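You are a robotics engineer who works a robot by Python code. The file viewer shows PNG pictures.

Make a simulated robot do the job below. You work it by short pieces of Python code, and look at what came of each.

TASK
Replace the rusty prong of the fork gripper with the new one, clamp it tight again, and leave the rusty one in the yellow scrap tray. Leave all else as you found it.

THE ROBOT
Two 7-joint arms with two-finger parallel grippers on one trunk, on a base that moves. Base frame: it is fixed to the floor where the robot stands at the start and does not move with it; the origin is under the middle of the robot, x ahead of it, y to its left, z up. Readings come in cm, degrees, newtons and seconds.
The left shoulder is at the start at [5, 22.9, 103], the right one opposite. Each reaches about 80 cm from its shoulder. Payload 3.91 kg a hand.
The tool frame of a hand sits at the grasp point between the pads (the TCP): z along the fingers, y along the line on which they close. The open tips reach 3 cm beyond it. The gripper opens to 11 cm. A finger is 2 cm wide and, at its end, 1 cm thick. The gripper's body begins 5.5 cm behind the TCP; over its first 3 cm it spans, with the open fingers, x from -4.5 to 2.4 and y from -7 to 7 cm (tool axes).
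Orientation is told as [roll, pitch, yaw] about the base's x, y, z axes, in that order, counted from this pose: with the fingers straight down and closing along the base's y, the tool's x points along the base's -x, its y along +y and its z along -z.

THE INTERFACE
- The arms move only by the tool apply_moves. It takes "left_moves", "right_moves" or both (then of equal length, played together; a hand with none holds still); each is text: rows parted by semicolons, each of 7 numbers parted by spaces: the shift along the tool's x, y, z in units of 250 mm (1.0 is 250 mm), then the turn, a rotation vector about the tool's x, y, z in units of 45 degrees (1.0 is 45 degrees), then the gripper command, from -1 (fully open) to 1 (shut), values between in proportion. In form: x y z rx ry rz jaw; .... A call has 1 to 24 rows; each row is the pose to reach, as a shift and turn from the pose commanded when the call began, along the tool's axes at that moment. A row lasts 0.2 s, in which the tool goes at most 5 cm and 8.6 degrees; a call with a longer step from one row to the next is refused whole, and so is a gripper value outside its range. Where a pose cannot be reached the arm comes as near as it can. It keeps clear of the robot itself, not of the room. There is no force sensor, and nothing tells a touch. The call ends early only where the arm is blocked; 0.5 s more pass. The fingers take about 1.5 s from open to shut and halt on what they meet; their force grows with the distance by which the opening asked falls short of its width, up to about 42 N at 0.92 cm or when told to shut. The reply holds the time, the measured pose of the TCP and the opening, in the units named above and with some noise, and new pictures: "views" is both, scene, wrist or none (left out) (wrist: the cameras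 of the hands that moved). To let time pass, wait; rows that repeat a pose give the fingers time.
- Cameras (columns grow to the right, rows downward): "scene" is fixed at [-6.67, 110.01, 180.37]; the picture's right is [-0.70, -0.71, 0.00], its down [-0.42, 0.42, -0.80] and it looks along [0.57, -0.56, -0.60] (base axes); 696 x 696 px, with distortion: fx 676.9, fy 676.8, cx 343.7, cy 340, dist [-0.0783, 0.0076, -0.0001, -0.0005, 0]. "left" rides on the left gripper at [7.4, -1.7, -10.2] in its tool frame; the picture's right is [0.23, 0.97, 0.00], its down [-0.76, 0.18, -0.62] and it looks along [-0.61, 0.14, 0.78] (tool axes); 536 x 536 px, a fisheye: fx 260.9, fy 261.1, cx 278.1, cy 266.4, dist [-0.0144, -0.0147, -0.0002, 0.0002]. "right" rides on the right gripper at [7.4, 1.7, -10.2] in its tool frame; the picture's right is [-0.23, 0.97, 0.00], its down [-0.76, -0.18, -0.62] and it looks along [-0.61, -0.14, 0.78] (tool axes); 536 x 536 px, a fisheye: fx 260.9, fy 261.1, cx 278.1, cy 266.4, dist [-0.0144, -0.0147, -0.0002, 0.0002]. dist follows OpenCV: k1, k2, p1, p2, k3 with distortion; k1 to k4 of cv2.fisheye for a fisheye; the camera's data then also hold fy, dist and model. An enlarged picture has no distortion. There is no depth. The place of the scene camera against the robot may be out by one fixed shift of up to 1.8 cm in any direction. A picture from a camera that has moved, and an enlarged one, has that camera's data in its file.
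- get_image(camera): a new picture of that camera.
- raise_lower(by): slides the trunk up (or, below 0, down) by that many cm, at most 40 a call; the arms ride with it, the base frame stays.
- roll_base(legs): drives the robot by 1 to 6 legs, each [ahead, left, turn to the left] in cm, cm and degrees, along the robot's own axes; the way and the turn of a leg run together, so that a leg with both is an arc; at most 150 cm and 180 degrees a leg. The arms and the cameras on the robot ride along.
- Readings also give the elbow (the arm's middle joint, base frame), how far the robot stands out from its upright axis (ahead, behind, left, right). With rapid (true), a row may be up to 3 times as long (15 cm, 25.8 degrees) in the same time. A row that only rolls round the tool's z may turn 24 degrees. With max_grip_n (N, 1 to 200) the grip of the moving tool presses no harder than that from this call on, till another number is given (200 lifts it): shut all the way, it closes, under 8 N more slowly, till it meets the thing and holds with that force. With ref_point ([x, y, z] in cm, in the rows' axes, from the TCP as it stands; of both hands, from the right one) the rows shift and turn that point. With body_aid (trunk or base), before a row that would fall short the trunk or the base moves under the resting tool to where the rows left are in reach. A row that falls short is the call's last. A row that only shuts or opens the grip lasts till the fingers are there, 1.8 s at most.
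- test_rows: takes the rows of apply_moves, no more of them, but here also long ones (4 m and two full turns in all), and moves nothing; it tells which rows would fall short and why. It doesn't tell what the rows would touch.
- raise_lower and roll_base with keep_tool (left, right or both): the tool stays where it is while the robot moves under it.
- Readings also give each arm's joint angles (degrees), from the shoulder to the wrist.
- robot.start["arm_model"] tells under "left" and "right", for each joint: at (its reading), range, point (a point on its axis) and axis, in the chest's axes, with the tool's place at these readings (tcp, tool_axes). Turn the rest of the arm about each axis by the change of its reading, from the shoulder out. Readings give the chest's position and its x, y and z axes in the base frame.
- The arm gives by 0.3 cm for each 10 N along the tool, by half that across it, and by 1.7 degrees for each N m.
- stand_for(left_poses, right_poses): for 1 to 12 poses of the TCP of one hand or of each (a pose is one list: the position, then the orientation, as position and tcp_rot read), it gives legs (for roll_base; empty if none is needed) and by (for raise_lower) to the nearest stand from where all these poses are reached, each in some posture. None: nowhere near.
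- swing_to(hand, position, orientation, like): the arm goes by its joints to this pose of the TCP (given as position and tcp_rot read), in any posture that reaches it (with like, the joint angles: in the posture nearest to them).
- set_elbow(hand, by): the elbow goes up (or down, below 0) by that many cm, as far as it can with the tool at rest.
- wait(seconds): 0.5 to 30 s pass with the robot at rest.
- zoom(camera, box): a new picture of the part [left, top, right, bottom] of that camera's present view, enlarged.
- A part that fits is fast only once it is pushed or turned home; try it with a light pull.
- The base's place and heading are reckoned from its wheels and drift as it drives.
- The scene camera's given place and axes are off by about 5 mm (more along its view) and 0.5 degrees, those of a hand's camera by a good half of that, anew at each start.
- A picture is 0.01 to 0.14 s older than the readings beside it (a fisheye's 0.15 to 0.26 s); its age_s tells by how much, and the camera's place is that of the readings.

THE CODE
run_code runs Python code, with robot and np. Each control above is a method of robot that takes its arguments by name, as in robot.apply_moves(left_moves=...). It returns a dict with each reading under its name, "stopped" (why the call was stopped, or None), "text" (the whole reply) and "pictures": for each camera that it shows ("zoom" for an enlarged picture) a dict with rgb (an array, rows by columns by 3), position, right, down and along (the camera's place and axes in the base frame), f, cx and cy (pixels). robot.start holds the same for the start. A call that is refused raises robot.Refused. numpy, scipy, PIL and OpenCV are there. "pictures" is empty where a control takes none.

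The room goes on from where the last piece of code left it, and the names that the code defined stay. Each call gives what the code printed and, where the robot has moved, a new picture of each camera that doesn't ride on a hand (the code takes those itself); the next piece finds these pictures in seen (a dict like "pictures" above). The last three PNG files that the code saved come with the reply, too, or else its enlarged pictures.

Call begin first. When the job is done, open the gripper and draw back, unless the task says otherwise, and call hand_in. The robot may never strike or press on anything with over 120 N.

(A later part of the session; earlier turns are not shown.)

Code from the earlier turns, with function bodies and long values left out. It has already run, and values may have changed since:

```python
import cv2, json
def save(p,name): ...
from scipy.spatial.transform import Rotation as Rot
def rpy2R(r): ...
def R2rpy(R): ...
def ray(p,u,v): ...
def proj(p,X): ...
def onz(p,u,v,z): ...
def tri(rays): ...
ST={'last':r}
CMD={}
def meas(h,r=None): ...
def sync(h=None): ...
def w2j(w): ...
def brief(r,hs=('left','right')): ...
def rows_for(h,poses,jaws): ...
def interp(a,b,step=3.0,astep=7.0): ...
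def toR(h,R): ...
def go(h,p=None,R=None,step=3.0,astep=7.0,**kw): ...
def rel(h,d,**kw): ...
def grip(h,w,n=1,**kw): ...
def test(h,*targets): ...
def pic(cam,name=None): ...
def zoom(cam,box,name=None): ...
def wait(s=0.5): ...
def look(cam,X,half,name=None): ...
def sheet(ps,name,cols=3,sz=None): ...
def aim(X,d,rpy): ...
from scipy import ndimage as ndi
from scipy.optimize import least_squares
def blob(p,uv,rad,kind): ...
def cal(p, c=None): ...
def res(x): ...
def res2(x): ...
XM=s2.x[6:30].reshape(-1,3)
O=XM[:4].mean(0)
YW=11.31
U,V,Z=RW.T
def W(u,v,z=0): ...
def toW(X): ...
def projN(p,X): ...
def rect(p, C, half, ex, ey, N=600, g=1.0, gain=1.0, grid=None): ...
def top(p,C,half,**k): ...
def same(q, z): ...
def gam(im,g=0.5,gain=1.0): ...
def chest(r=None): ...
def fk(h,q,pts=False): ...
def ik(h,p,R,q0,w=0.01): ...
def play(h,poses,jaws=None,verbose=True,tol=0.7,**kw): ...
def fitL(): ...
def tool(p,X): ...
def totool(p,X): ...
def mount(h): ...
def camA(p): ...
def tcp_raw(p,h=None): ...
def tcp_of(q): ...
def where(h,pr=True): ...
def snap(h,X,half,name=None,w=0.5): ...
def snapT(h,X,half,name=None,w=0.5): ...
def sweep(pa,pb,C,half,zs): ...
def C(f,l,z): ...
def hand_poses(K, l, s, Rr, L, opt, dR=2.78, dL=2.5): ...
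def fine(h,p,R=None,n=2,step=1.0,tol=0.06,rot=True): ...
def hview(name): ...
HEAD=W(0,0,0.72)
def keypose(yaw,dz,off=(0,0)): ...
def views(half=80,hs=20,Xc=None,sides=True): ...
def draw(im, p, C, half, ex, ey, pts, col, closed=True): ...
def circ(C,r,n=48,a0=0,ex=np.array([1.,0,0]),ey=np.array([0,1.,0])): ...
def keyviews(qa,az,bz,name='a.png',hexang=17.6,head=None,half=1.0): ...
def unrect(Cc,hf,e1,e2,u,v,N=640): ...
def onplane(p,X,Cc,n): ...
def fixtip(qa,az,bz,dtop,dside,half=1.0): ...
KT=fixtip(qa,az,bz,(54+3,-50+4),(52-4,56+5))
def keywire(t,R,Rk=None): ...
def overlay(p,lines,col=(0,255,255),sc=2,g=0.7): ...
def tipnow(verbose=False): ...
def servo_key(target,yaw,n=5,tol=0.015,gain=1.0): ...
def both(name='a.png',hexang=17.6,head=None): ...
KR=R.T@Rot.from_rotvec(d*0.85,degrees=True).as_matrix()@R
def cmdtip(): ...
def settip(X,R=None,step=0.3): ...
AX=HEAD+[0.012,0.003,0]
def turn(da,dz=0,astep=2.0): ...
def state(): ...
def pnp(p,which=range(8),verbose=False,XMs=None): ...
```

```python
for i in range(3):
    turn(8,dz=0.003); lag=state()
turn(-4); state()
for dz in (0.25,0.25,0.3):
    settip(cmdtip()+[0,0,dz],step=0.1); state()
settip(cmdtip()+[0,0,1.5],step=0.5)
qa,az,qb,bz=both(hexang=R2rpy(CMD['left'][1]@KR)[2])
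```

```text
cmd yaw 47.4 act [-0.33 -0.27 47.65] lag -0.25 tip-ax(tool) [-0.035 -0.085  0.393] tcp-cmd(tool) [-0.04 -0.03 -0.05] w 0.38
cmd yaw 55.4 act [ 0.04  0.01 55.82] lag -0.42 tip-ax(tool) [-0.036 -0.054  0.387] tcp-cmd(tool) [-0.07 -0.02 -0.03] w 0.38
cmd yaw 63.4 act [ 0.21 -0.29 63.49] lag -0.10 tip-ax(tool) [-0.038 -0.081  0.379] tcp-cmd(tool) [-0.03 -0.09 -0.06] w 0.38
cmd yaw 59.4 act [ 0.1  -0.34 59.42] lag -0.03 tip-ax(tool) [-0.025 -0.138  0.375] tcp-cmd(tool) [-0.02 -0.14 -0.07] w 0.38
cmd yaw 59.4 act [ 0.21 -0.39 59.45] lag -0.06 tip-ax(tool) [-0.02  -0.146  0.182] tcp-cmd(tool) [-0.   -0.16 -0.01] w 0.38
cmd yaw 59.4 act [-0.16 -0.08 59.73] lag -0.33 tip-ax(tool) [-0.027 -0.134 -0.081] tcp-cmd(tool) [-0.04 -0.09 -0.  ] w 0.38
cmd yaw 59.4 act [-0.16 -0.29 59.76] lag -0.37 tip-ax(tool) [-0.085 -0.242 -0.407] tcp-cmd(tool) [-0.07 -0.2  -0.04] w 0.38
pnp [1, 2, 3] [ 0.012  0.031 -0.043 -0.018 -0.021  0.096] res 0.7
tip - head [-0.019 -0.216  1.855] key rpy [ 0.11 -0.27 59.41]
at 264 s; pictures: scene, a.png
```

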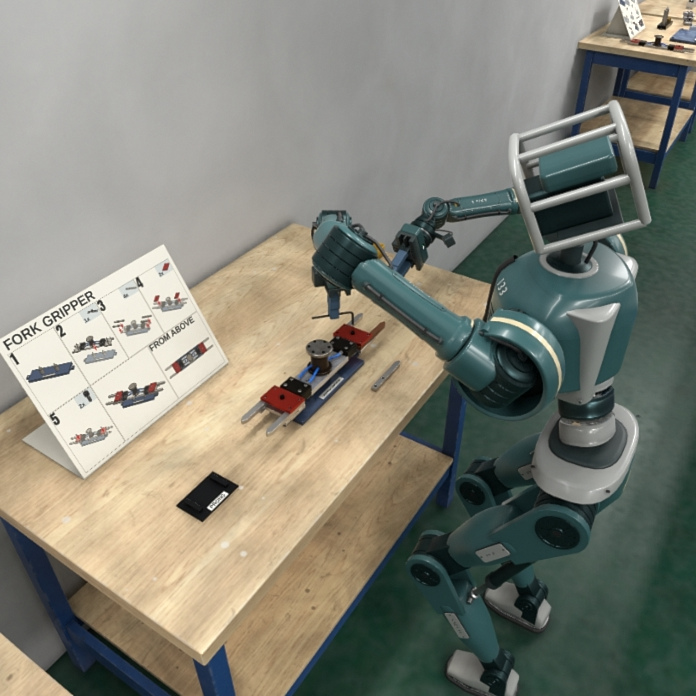

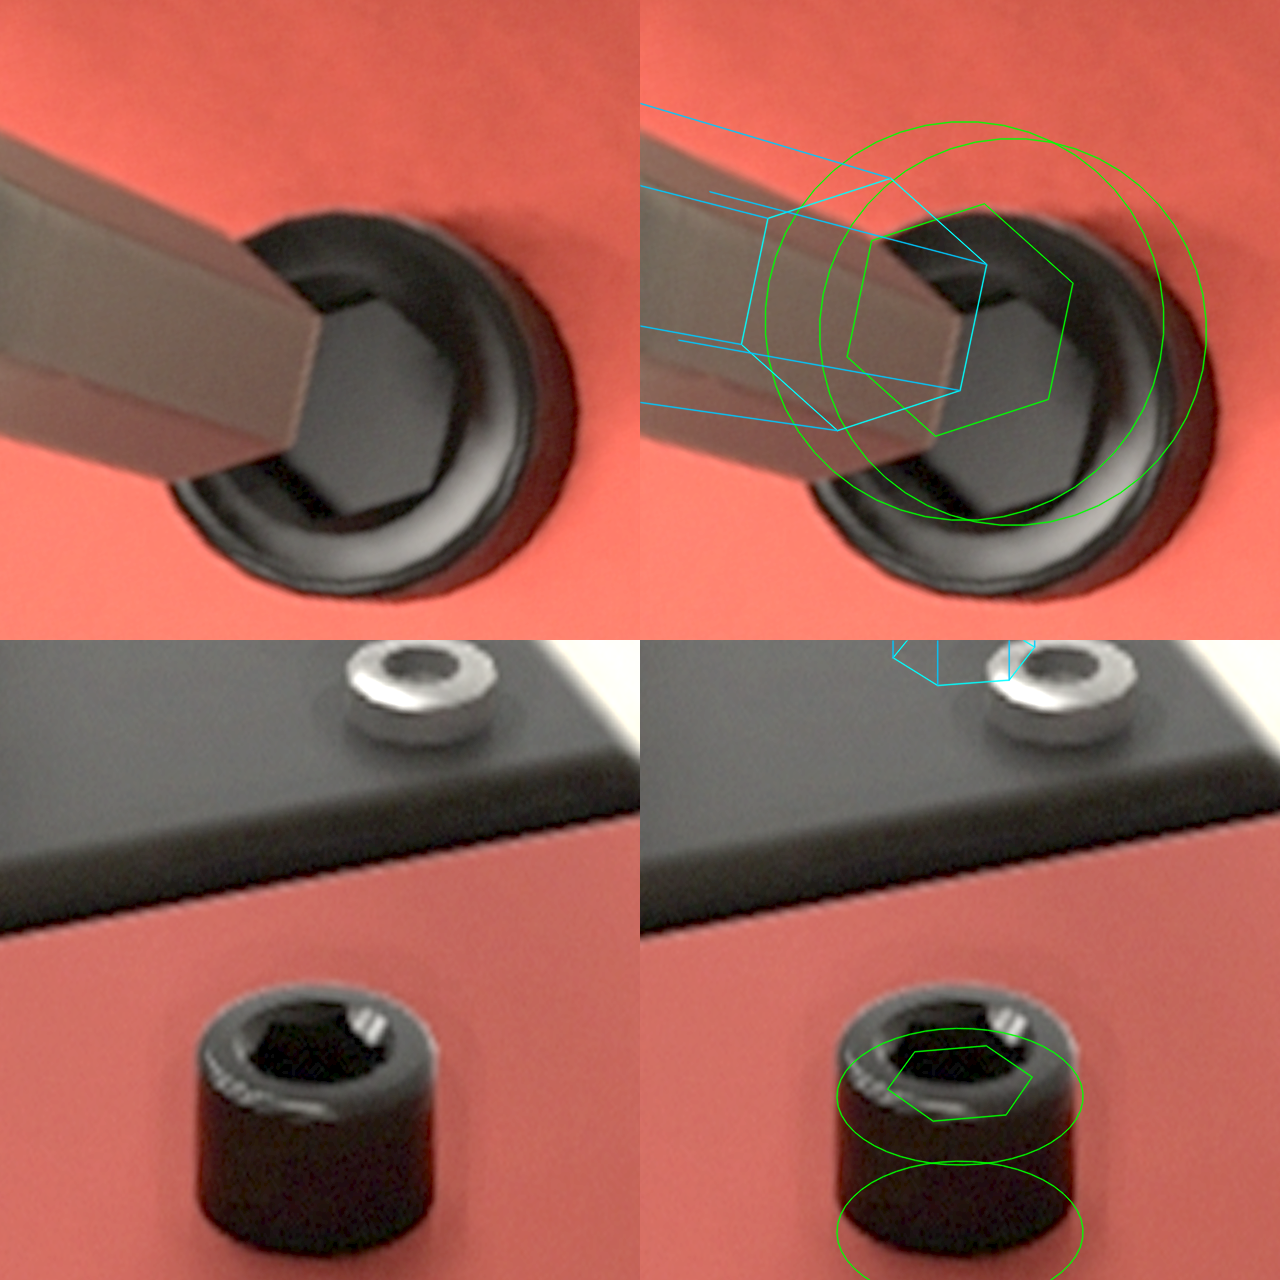

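```python
a=snap('left',W(0,1.2),80,w=0); q0=cal(a)
marks=[circ(X,0.15,13)[list(range(13))+[0]] for X in XM]+[circ(HEAD,0.5,25)[list(range(25))+[0]]]
b=snap('right',W(0,1.2),60,w=0)
sheet([overlay(q0,marks,sc=1.5),overlay(cal(b),marks,sc=1.5)],'a.png',2)
```

```text
at 264 s; pictures: a.png
```

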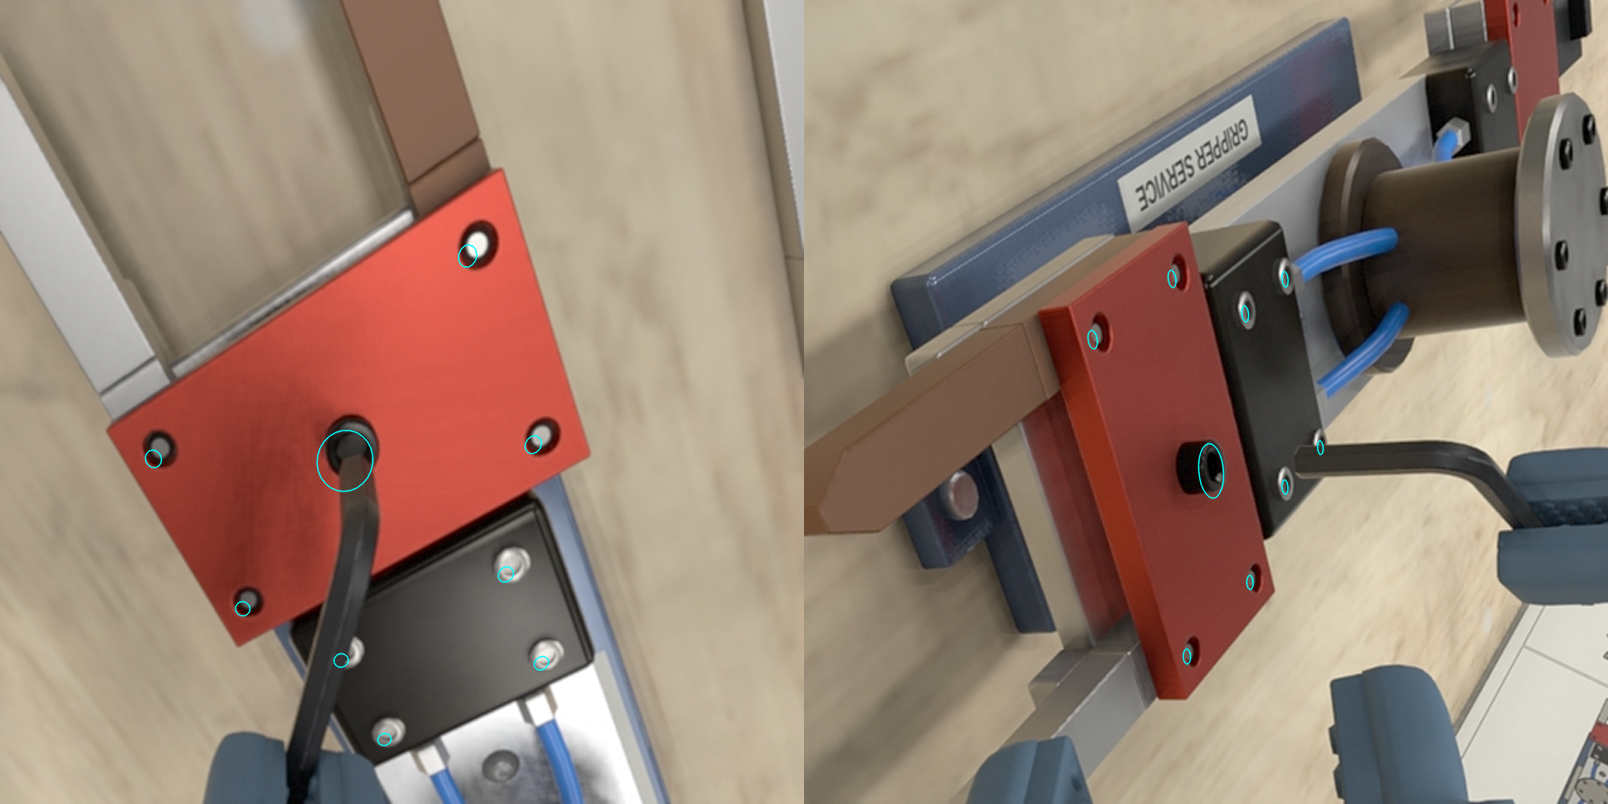

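```python
def pnp(p,which=range(8),verbose=False,XMs=None):
    XMs=XM if XMs is None else XMs
    q0=cal(p); q=q0; N=p['rgb'].shape[0]
    # coarse: slide a template of bright spots over the blue channel
    g=p['rgb'][...,2].astype(np.float32); best=None; sc=q0['f']/((XMs[4]-q0['position'])@q0['along'])
    dw=ndi.gaussian_filter(g,0.2*sc)-ndi.gaussian_filter(g,0.45*sc); dp=ndi.gaussian_filter(g,0.08*sc)-ndi.gaussian_filter(g,0.2*sc)
    m=int(0.45*sc); dx,dy=np.meshgrid(np.arange(-m,m+1),np.arange(-m,m+1)); S=np.zeros(dx.shape)
    for j in which:
        uv=proj(q0,XMs[j]); v=ndi.map_coordinates(dp if j<4 else dw,[uv[1]+dy,uv[0]+dx],order=1); S+=v/max(np.abs(v).max(),8)
    k=np.unravel_index(np.argmax(S),S.shape); sh=np.array([dx[k],dy[k]],float)
    for it in range(2):
        obs=[]
        for j in which:
            uv=proj(q,XMs[j])+(sh if it==0 else 0); sc=q['f']/((XMs[j]-q['position'])@q['along'])
            rad=(0.25 if j<4 else 0.55)*sc
            if min(uv)<rad or max(uv)>N-rad: continue
            c=blob(p,uv,rad,'pin' if j<4 else 'w')
            if c is not None and np.linalg.norm(c-uv)<0.15*sc: obs.append((j,c))
        while True:
            f=lambda x: np.concatenate([(proj(cal(q0,x),XMs[j])-c)/0.3 for j,c in obs]+[x[:3]/0.08,x[3:]/0.12])
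            s=least_squares(f,np.zeros(6),loss='soft_l1')
            r=np.linalg.norm(s.fun[:2*len(obs)].reshape(-1,2),axis=1)*0.3
            if len(obs)>3 and r.max()>0.8: obs.pop(int(np.argmax(r)))
            else: break
        q=cal(q0,s.x)
    if verbose or len(obs)<4: print('pnp',[j for j,c in obs],s.x,'res',r.max().round(2) if len(r) else None)
    q['d']=s.x; q['n']=len(obs)
    return q
pnp(a,verbose=True)
rel('left',[0,0,7],step=2)
go('left',[66,40,107],[0,0,12],astep=8)
go('left',[58,60,100],[0,0,12],astep=8)
rel('right',[0,-2,5])
go('right',list(AX[:2])+[100],[0,0,0],astep=8)
grip('right',2.2,verbose=False)
def rnow(half=85,X=None,which=range(8),verbose=False):
    a=snap('right',W(0,1.2) if X is None else X,half,w=0); q=pnp(a,which,verbose); t,R=tcp_of(q); return t,R,q
offs=[]
for y in (-60,-120,-180,-250):
    go('right',list(AX[:2])+[96],[0,0,y],astep=8,verbose=False); wait(); t,R,q=rnow(); offs.append(t-CMD['right'][0])
    print(y,offs[-1].round(3),Rot.from_matrix(R@CMD['right'][1].T).as_rotvec(degrees=True).round(2),q['n'],ST['last']['right_joint angles'])
save(q,'a.png')
```

```text
pnp [0, 1, 2, 3, 4, 5, 6] [-0.119  0.144  0.045 -0.057  0.041 -0.181] res 0.69
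left [81.22, 25.22, 105.95] [0.5, -0.9, 59.4] w 0.38 q [ 127   12 -120   80  129  -80  101] err [-0.24 -0.09  0.04] [ 0.  -0.1  0. ]
left [65.94, 40.02, 107.17] [0.2, 0.1, 12.0] w 0.38 q [ 138   52 -120  117  120  -88   56] err [-0.06  0.02  0.17] [ 0.2  0.1 -0. ]
left [57.62, 59.95, 100.16] [0.2, 0.0, 12.0] w 0.38 q [ 139   92 -124  116   95 -105   24] err [-0.38 -0.05  0.16] [ 0.2  0.  -0. ]
right [80.34, 3.71, 104.12] [64.8, 0.3, 9.6] w 2.56 q [  87   69  -86  109  -34   53 -157] err [-0.13 -0.01 -0.25] [-0.2  0.3 -0.4]
right [79.15, 21.68, 99.75] [0.0, 0.7, -0.1] w 2.56 q [ 113    8 -109   83  -64   79  -99] err [-0.05  0.04 -0.25] [ 0.   0.7 -0.1]
-60 [ 0.067 -0.09  -0.207] [-0.09  0.53 -0.12] 7 [114.7, 5.6, -117.6, 84.2, -60.6, 70.3, -40.1]
-120 [ 0.158 -0.082 -0.233] [0.22 0.49 0.04] 7 [121.2, 1.5, -127.0, 84.1, -50.2, 63.5, 14.8]
-180 [ 0.093 -0.08  -0.214] [0.24 0.15 0.2 ] 6 [123.4, 0.1, -129.8, 84.5, -46.7, 61.4, 72.9]
pnp [0, 1, 3] [-0.062  0.033  0.08  -0.031  0.012 -0.13 ] res 0.19
-250 [ 0.242  0.034 -0.267] [ 0.    0.26 -0.25] 3 [124.6, -1.5, -132.2, 84.0, -43.5, 59.9, 141.4]
at 283 s; pictures: scene, a.png
```

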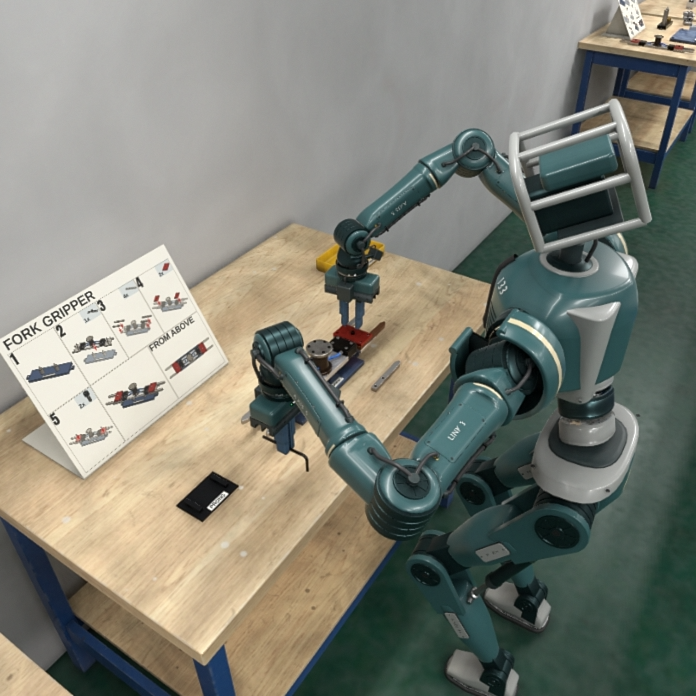

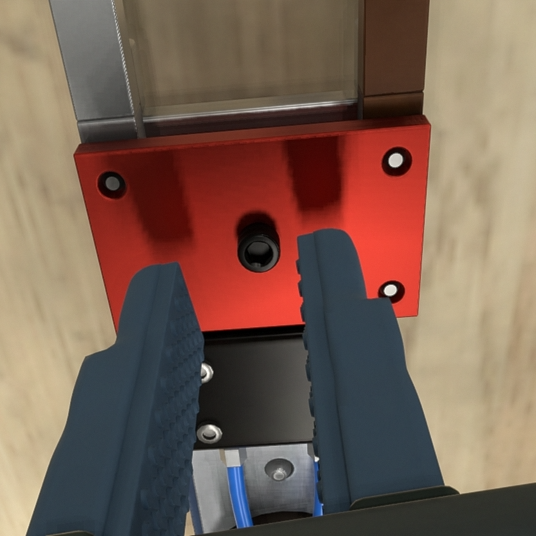

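```python
def adjust(h,dp,dr=(0,0,0)):
    CMD[h]=(CMD[h][0]+np.array(dp,float),Rot.from_rotvec(dr,degrees=True).as_matrix()@CMD[h][1])
adjust('right',[0.13,-0.06,-0.23],[0.1,0.35,0])
grip('right',1.8,verbose=False)
go('right',list(AX[:2])+[94.2],[0,0,-250],step=0.6); wait(); t,R,q=rnow(verbose=True); print(t-[AX[0],AX[1],0])
go('right',list(AX[:2])+[93.6],[0,0,-250],step=0.3); wait(); t,R,q=rnow(verbose=True); print(t-[AX[0],AX[1],0])
def sview(name=None,half=22): return zoom('scene',[352-half,330-half,352+half,330+half],name)
sheet([cv2.resize(q['rgb'],(696,696)),sview()],'a.png',2)
```

```text
right [79.13, 21.69, 94.22] [0.2, -0.1, 109.7] w 1.86 q [ 123   -2 -133   85  -44   58  142] err [-0.07  0.05  0.02] [ 0.   0.2 -0.3]
pnp [0, 1, 3] [-0.076 -0.034 -0.032  0.005  0.027 -0.119] res 0.35
[ 0.074  0.021 94.187]
right [79.14, 21.67, 93.6] [-0.1, 0.3, 109.8] w 1.86 q [ 123   -3 -134   85  -45   57  143] err [-0.06  0.03  0.  ] [-0.2 -0.2 -0.2]
pnp [0, 2, 6] [-0.008 -0.03   0.135  0.336 -0.032  0.334] res 0.34
[ 0.098  0.096 93.533]
at 287 s; pictures: scene, a.png
```

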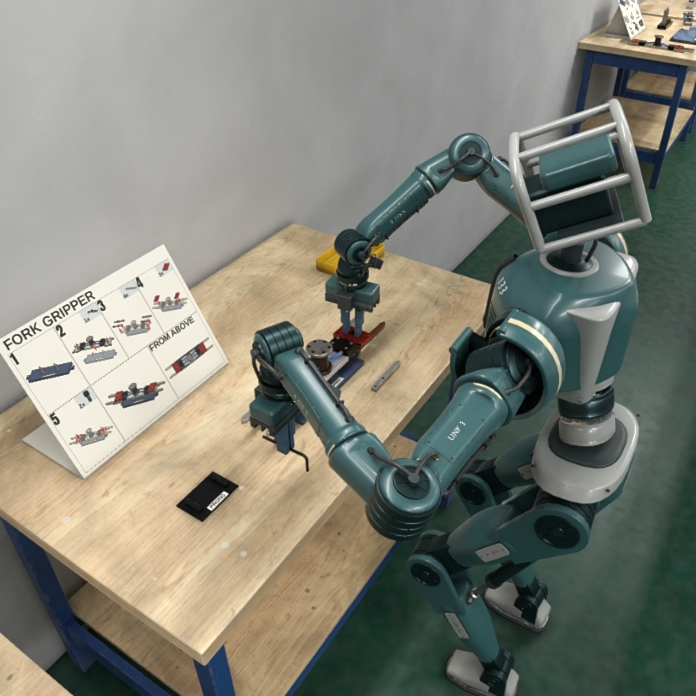

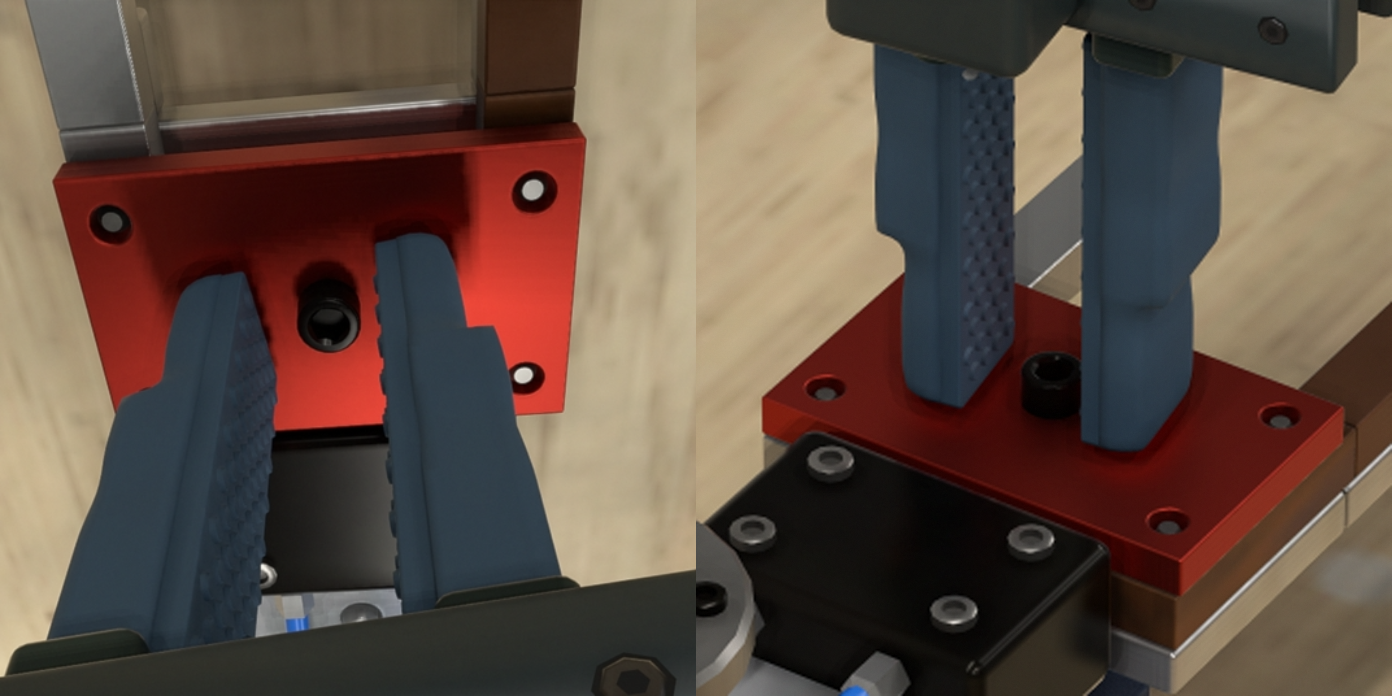

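```python
def headview(zh,half=0.9,N=420):
    p=snap('right',[AX[0],AX[1],zh],22,w=0); return top(cal(p),[AX[0],AX[1],zh],half,N=N,g=0.6,gain=3)
def roll(h,da,dz=0,astep=8.0,**kw):
    p,R=CMD[h]; n=max(1,int(np.ceil(abs(da)/astep)))
    return play(h,[(p+[0,0,dz*k/n],Rot.from_euler('z',da*k/n,degrees=True).as_matrix()@R) for k in range(1,n+1)],**kw)
h0=headview(91.0)
grip('right',0,max_grip_n=40); wait(); h1=headview(91.0)
roll('right',30,astep=6); wait(); h2=headview(91.0)
grip('right',1.8); wait(); h3=headview(91.0)
sheet([h0,h1,h2,h3],'a.png',4)
```

```text
right [79.1, 21.66, 93.6] [0.0, 0.3, 109.8] w 0.83 q [ 123   -3 -134   85  -45   57  143] err [-0.1   0.02  0.  ] [-0.3 -0.1 -0.2]
right [79.14, 21.66, 93.61] [0.3, 0.1, 139.9] w 0.86 q [ 118    1 -127   84  -54   62  117] err [-0.06  0.02  0.01] [-0.3  0.1 -0.1]
right [79.14, 21.66, 93.61] [0.3, 0.1, 139.8] w 1.8 q [ 118    1 -127   84  -54   62  117] err [-0.06  0.02  0.01] [-0.3  0.1 -0.2]
at 291 s; pictures: scene, a.png
```

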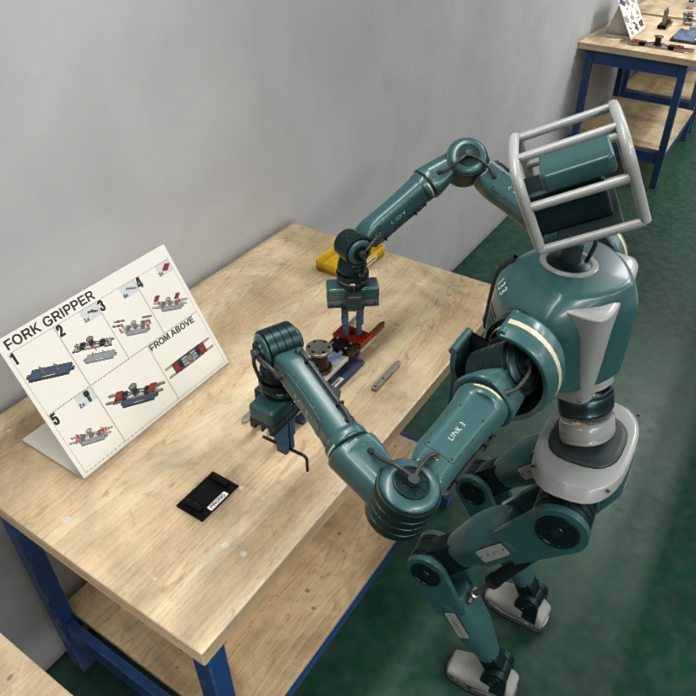

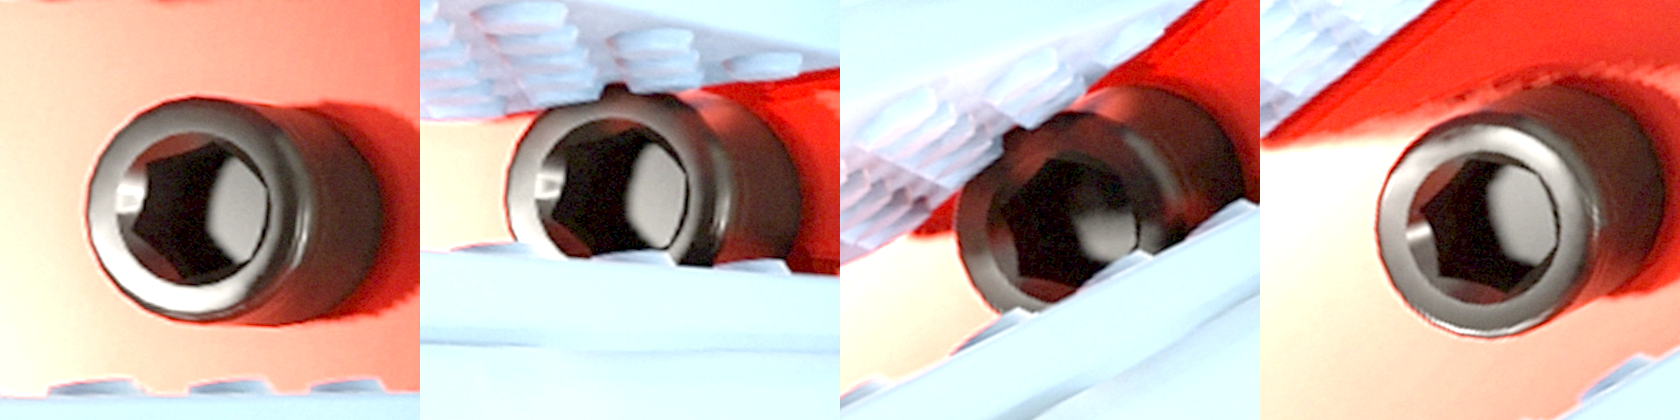

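```python
def headz(show=None):
    t,R,q=rnow(); z=same(q,snap('right',[AX[0],AX[1],91.5],30,w=0))
    d=AX-q['position']; d[2]=0; d/=np.linalg.norm(d)
    zs=np.arange(90.6,93.6,0.005); P=AX[None,:]*[1,1,0]+d*0.47+zs[:,None]*Z; uv=projN(z,P)
    im=z['rgb'].astype(float); red=ndi.map_coordinates((im[...,0]-im[...,1])/(im[...,0]+im[...,1]+20),[uv[:,1],uv[:,0]],order=1)
    dark=ndi.uniform_filter1d(red,3)<0.25
    k=np.where(dark)[0]; 
    # top of the last long dark run that starts low
    lab_,n=ndi.label(ndi.binary_closing(dark,np.ones(9))); runs=[(zs[lab_==i].min(),zs[lab_==i].max()) for i in range(1,n+1)]
    runs=[r for r in runs if r[1]-r[0]>0.3]
    zt=runs[0][1] if runs else np.nan
    ex=np.cross(d,Z); im=rect(z,[AX[0],AX[1],91.5],2.0,ex,-Z,N=420,g=0.6,gain=1.5,grid=0.5)
    return round(float(zt),3),im,t
def yawof(h): return R2rpy(CMD[h][1])[2]
TURN=131.; RY=-220.; LOG=[]; IMS=[]
def stroke(rise):
    global TURN,RY
    grip('right',0,max_grip_n=40,verbose=False)
    da=50-RY; r=roll('right',da,dz=rise*da/360,astep=8.4,verbose=False); w=r['right_gripper_width']; TURN+=da
    grip('right',1.8,verbose=False)
    roll('right',-130,astep=8.4,verbose=False); wait()
    zt,im,t=headz(); LOG.append((TURN,zt)); IMS.append(im); print('turned',TURN,'head top',zt,'w',w,'tcp-ax',(t-[AX[0],AX[1],0]).round(2),ST['last']['right_joint angles'])
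    roll('right',-170,astep=8.4,verbose=False); RY=-250.
stroke(0.1); stroke(0.1)
sheet(IMS+[cv2.resize(sview()['rgb'],(420,420))],'a.png',3)
```

```text
turned 401.0 head top 91.095 w 0.78 tcp-ax [-0.04 -0.   93.73] [106.6, 7.9, -110.2, 84.5, -71.1, 74.8, -16.1]
turned 701.0 head top 91.185 w 0.77 tcp-ax [-0.07 -0.05 93.81] [106.7, 8.0, -110.1, 84.8, -71.1, 74.8, -16.1]
at 327 s; pictures: scene, a.png
```

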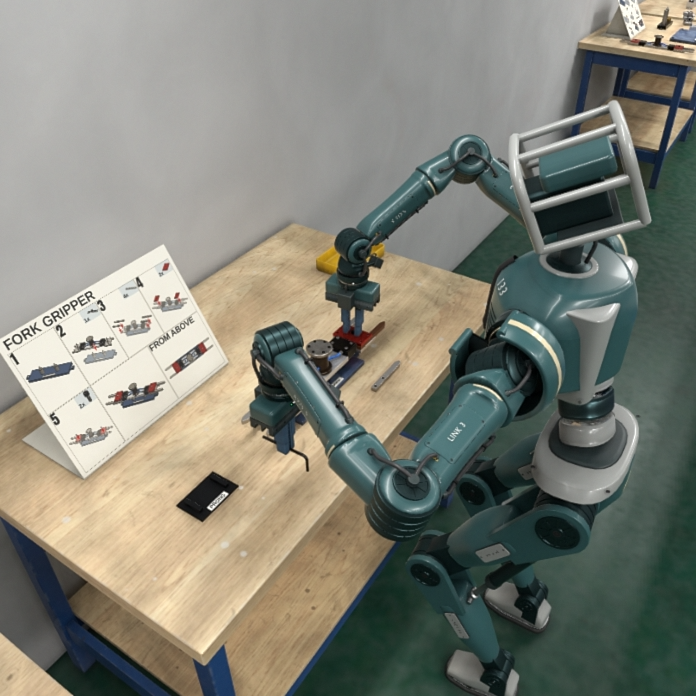

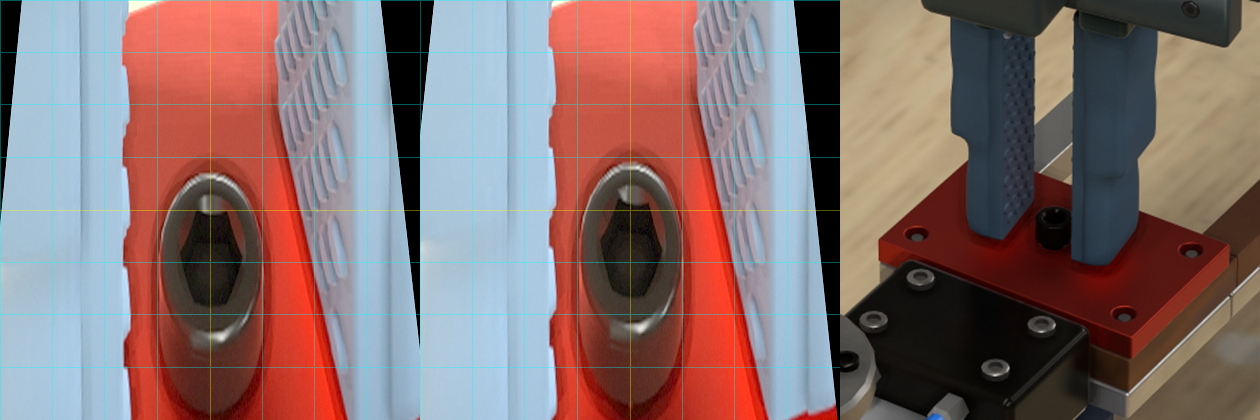

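```python
def stroke(rise,f=28):
    global TURN,RY
    grip('right',0,max_grip_n=f,verbose=False)
    da=50-RY; r=roll('right',da,dz=rise*da/360,astep=8.4,verbose=False); w=r['right_gripper_width']; TURN+=da
    grip('right',1.8,verbose=False)
    roll('right',-130,astep=8.4,verbose=False); wait()
    zt,im,t=headz(); LOG.append((TURN,zt)); IMS.append(im); print('turned',TURN,'head top',zt,'expected %.3f'%(90.985+TURN/3600),'w',w,'tcp-ax',(t-[AX[0],AX[1],0]).round(2))
    roll('right',-170,astep=8.4,verbose=False); RY=-250.
for i in range(5):
    stroke(0.09)
    if LOG[-1][1]-LOG[-2][1]<0.035: break
sheet(IMS[-5:]+[cv2.resize(sview()['rgb'],(420,420))],'a.png',3)
```

```text
turned 1001.0 head top 91.275 expected 91.263 w 0.77 tcp-ax [ 0.11  0.   93.84]
turned 1301.0 head top 91.35 expected 91.346 w 0.85 tcp-ax [-0.09  0.06 94.01]
turned 1601.0 head top 91.43 expected 91.430 w 0.84 tcp-ax [-0.07  0.01 93.95]
turned 1901.0 head top 91.54 expected 91.513 w 0.87 tcp-ax [-0.02  0.03 94.14]
turned 2201.0 head top 91.445 expected 91.596 w 0.81 tcp-ax [-0.11 -0.04 94.09]
at 420 s; pictures: scene, a.png
```

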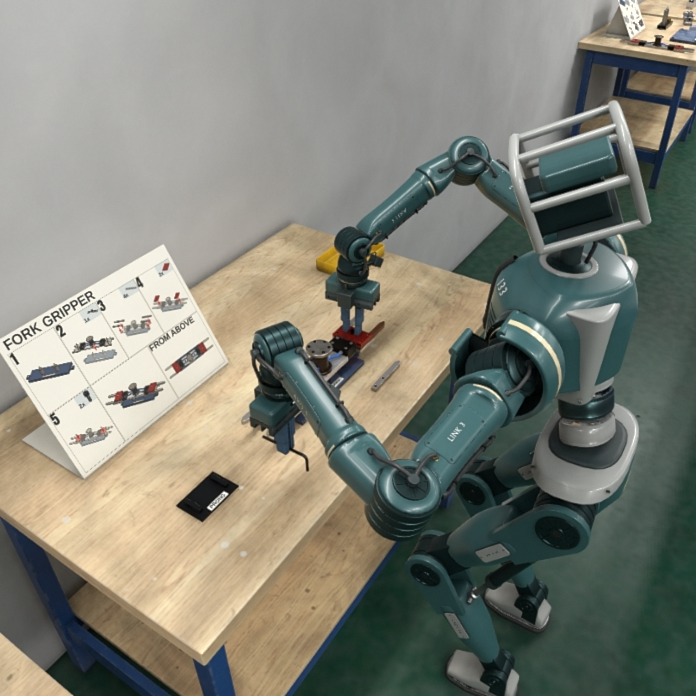

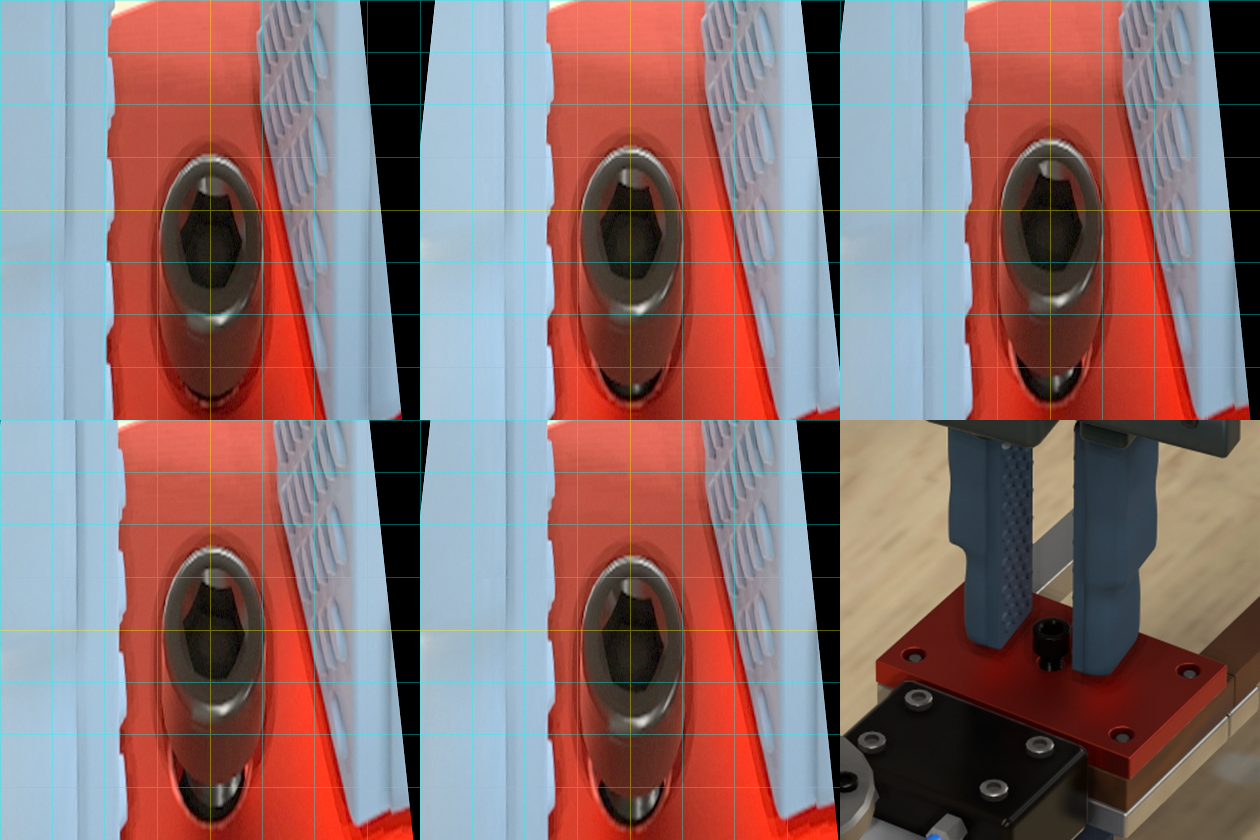

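```python
roll('right',170,astep=8.4); RY=-80.
rel('right',[0,0,-0.1],verbose=False)
grip('right',0,max_grip_n=10); wait(); s0=sview(half=16)
rel('right',[0,0,0.4],step=0.1); wait(); s1=sview(half=16); t,R,q=rnow(); print(t-CMD['right'][0])
sheet([s0,s1],'a.png',2)
```

```text
right [79.15, 21.68, 93.99] [0.1, 0.0, -80.0] w 1.84 q [ 105    9 -108   85  -73   77  -15] err [-0.05  0.04 -0.14] [ 0.  -0.1 -0. ]
right [79.16, 21.73, 94.03] [0.0, -0.1, -80.2] w 0.87 q [ 105    9 -108   85  -74   77  -15] err [-0.04  0.09 -0.  ] [-0.1 -0.  -0.2]
right [79.19, 21.83, 94.37] [0.0, -0.1, -80.2] w 0.88 q [ 105    9 -107   85  -73   77  -15] err [-0.01  0.19 -0.06] [-0.1 -0.  -0.2]
[-0.152  0.045 -0.082]
at 429 s; pictures: scene, a.png
```

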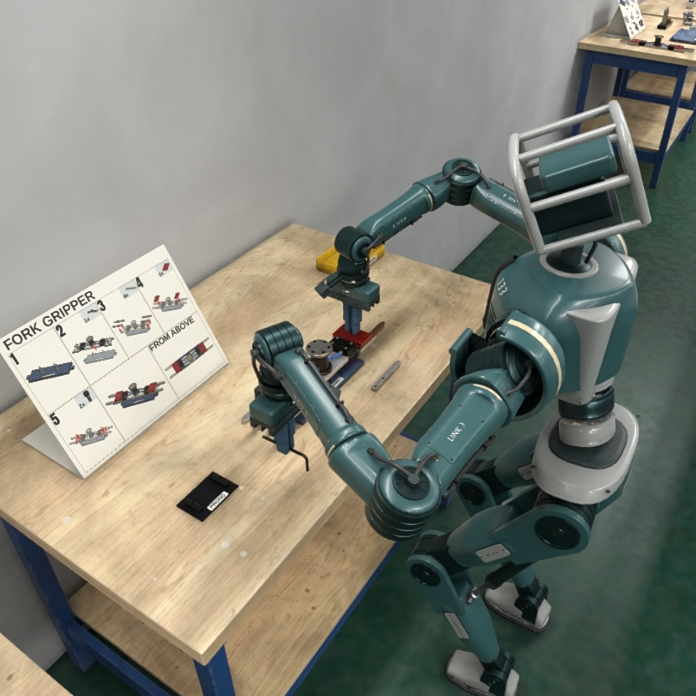

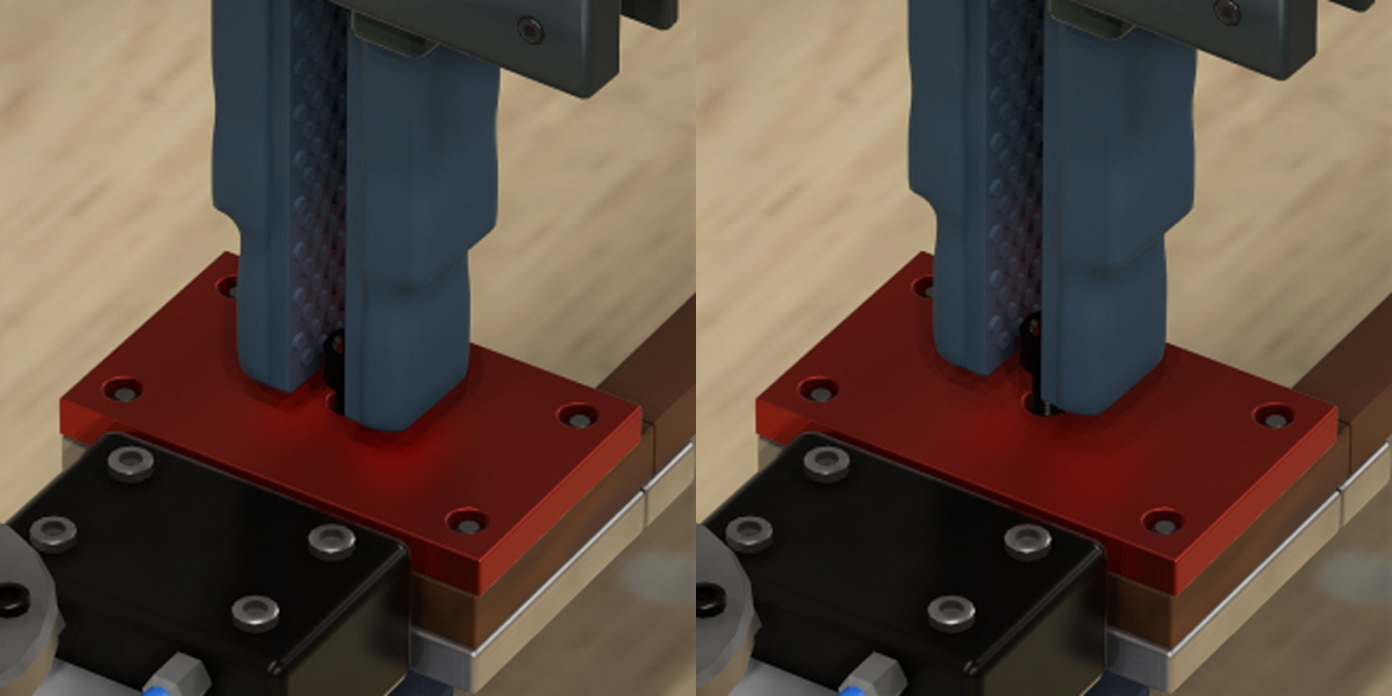

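```python
rel('right',[0,0,-0.38],step=0.1); grip('right',1.8,verbose=False)
go('right',list(AX[:2])+[96],[0,0,YW-90],step=0.8)
grip('right',9.2,verbose=False)
go('right',list(O[:2])+[93.6],step=0.8); wait(); t,R,q=rnow(verbose=True); print(toW(t),R2rpy(R))
go('right',list(O[:2])+[92.92],step=0.3); wait(); t,R,q=rnow(100,verbose=True); print(toW(t),t,R2rpy(R))
sheet([cv2.resize(q['rgb'],(696,696)),sview(half=28)],'a.png',2)
```

```text
right [79.08, 21.71, 93.96] [0.0, -0.1, -80.2] w 0.88 q [ 105    9 -108   85  -74   77  -15] err [-0.12  0.07 -0.09] [-0.1 -0.  -0.2]
right [78.92, 21.72, 96.16] [0.1, 0.0, -79.0] w 1.77 q [ 107    9 -106   85  -72   79  -17] err [-0.28  0.08  0.16] [ 0.  -0.1 -0.3]
right [79.14, 21.69, 93.76] [-0.2, 0.0, -78.8] w 9.27 q [ 105    9 -108   85  -73   76  -17] err [-0.05  0.06  0.16] [-0.   0.2 -0.1]
pnp [0, 1, 2, 3, 4, 5, 7] [0.034 0.049 0.08  0.276 0.079 0.017] res 0.76
[-0.089 -0.106  3.493] [  0.072   0.091 -78.937]
right [79.01, 21.71, 92.91] [-0.2, 0.0, -78.8] w 9.27 q [ 104    8 -109   85  -74   75  -16] err [-0.18  0.08 -0.01] [-0.   0.2 -0.1]
pnp [0, 1, 2, 3, 4, 5, 7] [-0.021 -0.067  0.115  0.235  0.048 -0.037] res 0.52
[-0.129 -0.138  2.725] [79.09  21.474 92.977] [  0.039   0.162 -78.949]
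at 436 s; pictures: scene, a.png
```

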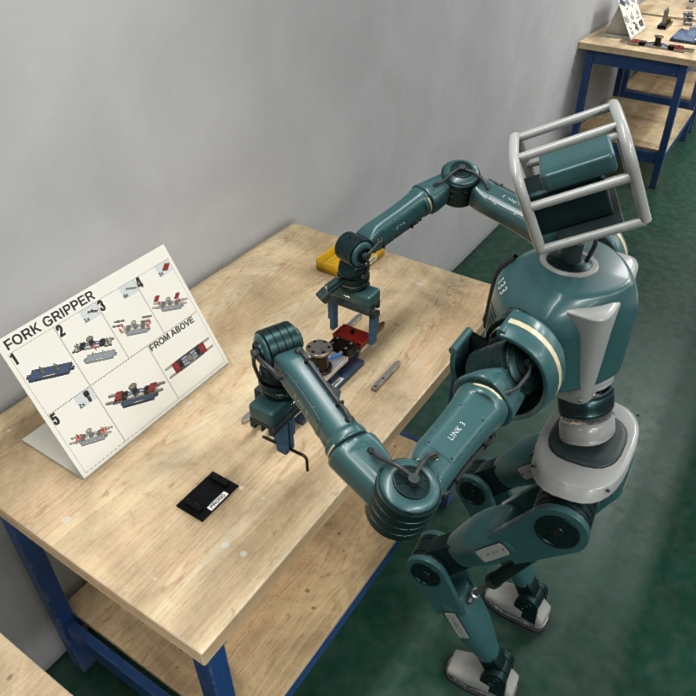

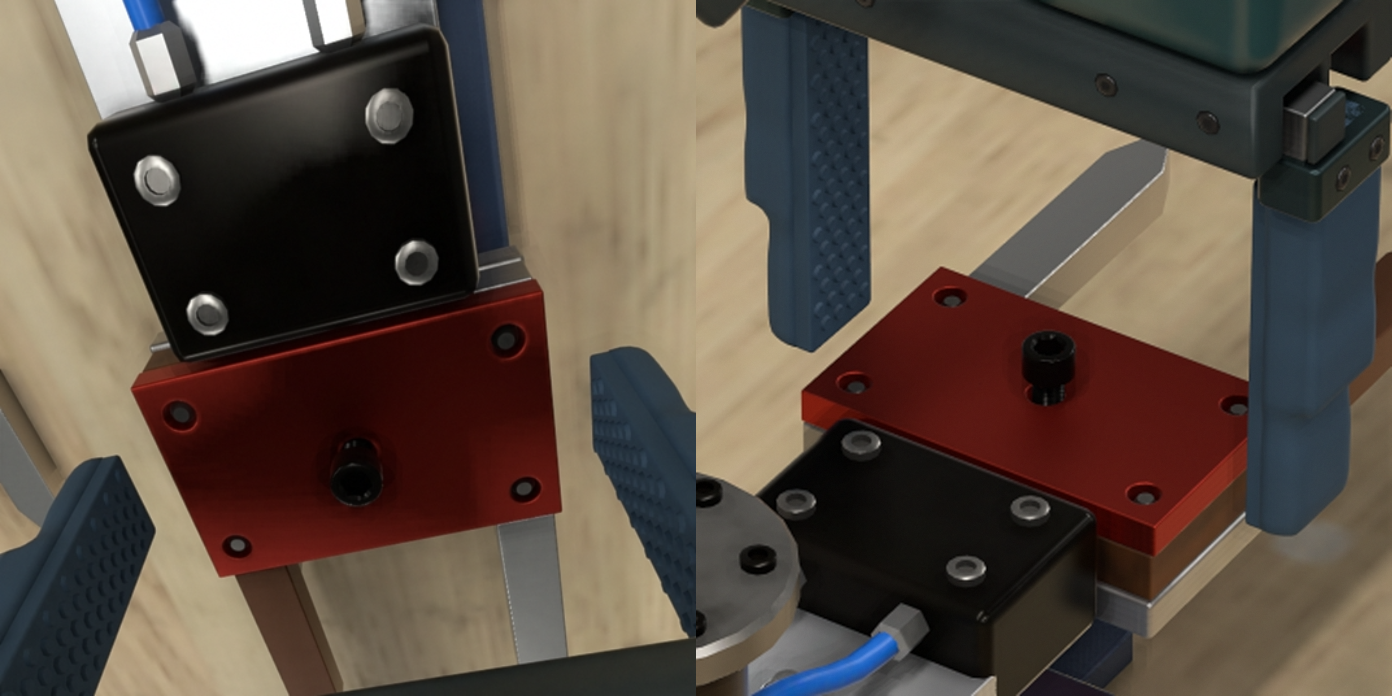

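```python
rel('right',U*0.11+V*0.08+[0,0,-0.03],verbose=False); wait(); t,R,q=rnow(100); print(toW(t),t)
grip('right',8.0,verbose=False)
grip('right',0,max_grip_n=22); wait(); t,R,qP0=rnow(100,verbose=True); print(toW(t),t,R2rpy(R))
PLATE_REF=(t.copy(),R.copy()); PLATE_CMD=(CMD['right'][0].copy(),CMD['right'][1].copy()); s0=sview(half=28)
rel('right',[0,0,0.4],step=0.1); wait(); t,R,q=rnow(100,which=[4,5,6,7],verbose=True); print(toW(t),R2rpy(R)); s1=sview(half=28)
sheet([s0,s1,cv2.resize(qP0['rgb'],(696,696)),cv2.resize(q['rgb'],(696,696))],'a.png',2)
```

```text
[-0.107  0.01   2.627] [79.082 21.623 92.879]
right [79.14, 21.79, 92.92] [-0.2, 0.0, -78.8] w 7.57 q [ 104    8 -109   85  -74   75  -16] err [-0.14  0.06  0.03] [-0.   0.2 -0.1]
pnp [0, 2, 3, 4, 5, 7] [-0.006  0.068  0.173  0.164  0.201 -0.086] res 0.4
[-0.077  0.005  2.639] [79.112 21.624 92.891] [  0.094   0.106 -78.935]
right [79.12, 21.7, 93.37] [-0.1, 0.0, -78.8] w 7.57 q [ 104    8 -108   85  -74   76  -16] err [-0.16 -0.03  0.08] [-0.   0.1 -0.1]
pnp [4, 5, 7] [-0.022  0.069  0.028 -0.015  0.001 -0.02 ] res 0.28
[-0.025  0.041  3.081] [ -0.073  -0.067 -79.025]
at 441 s; pictures: scene, a.png
```

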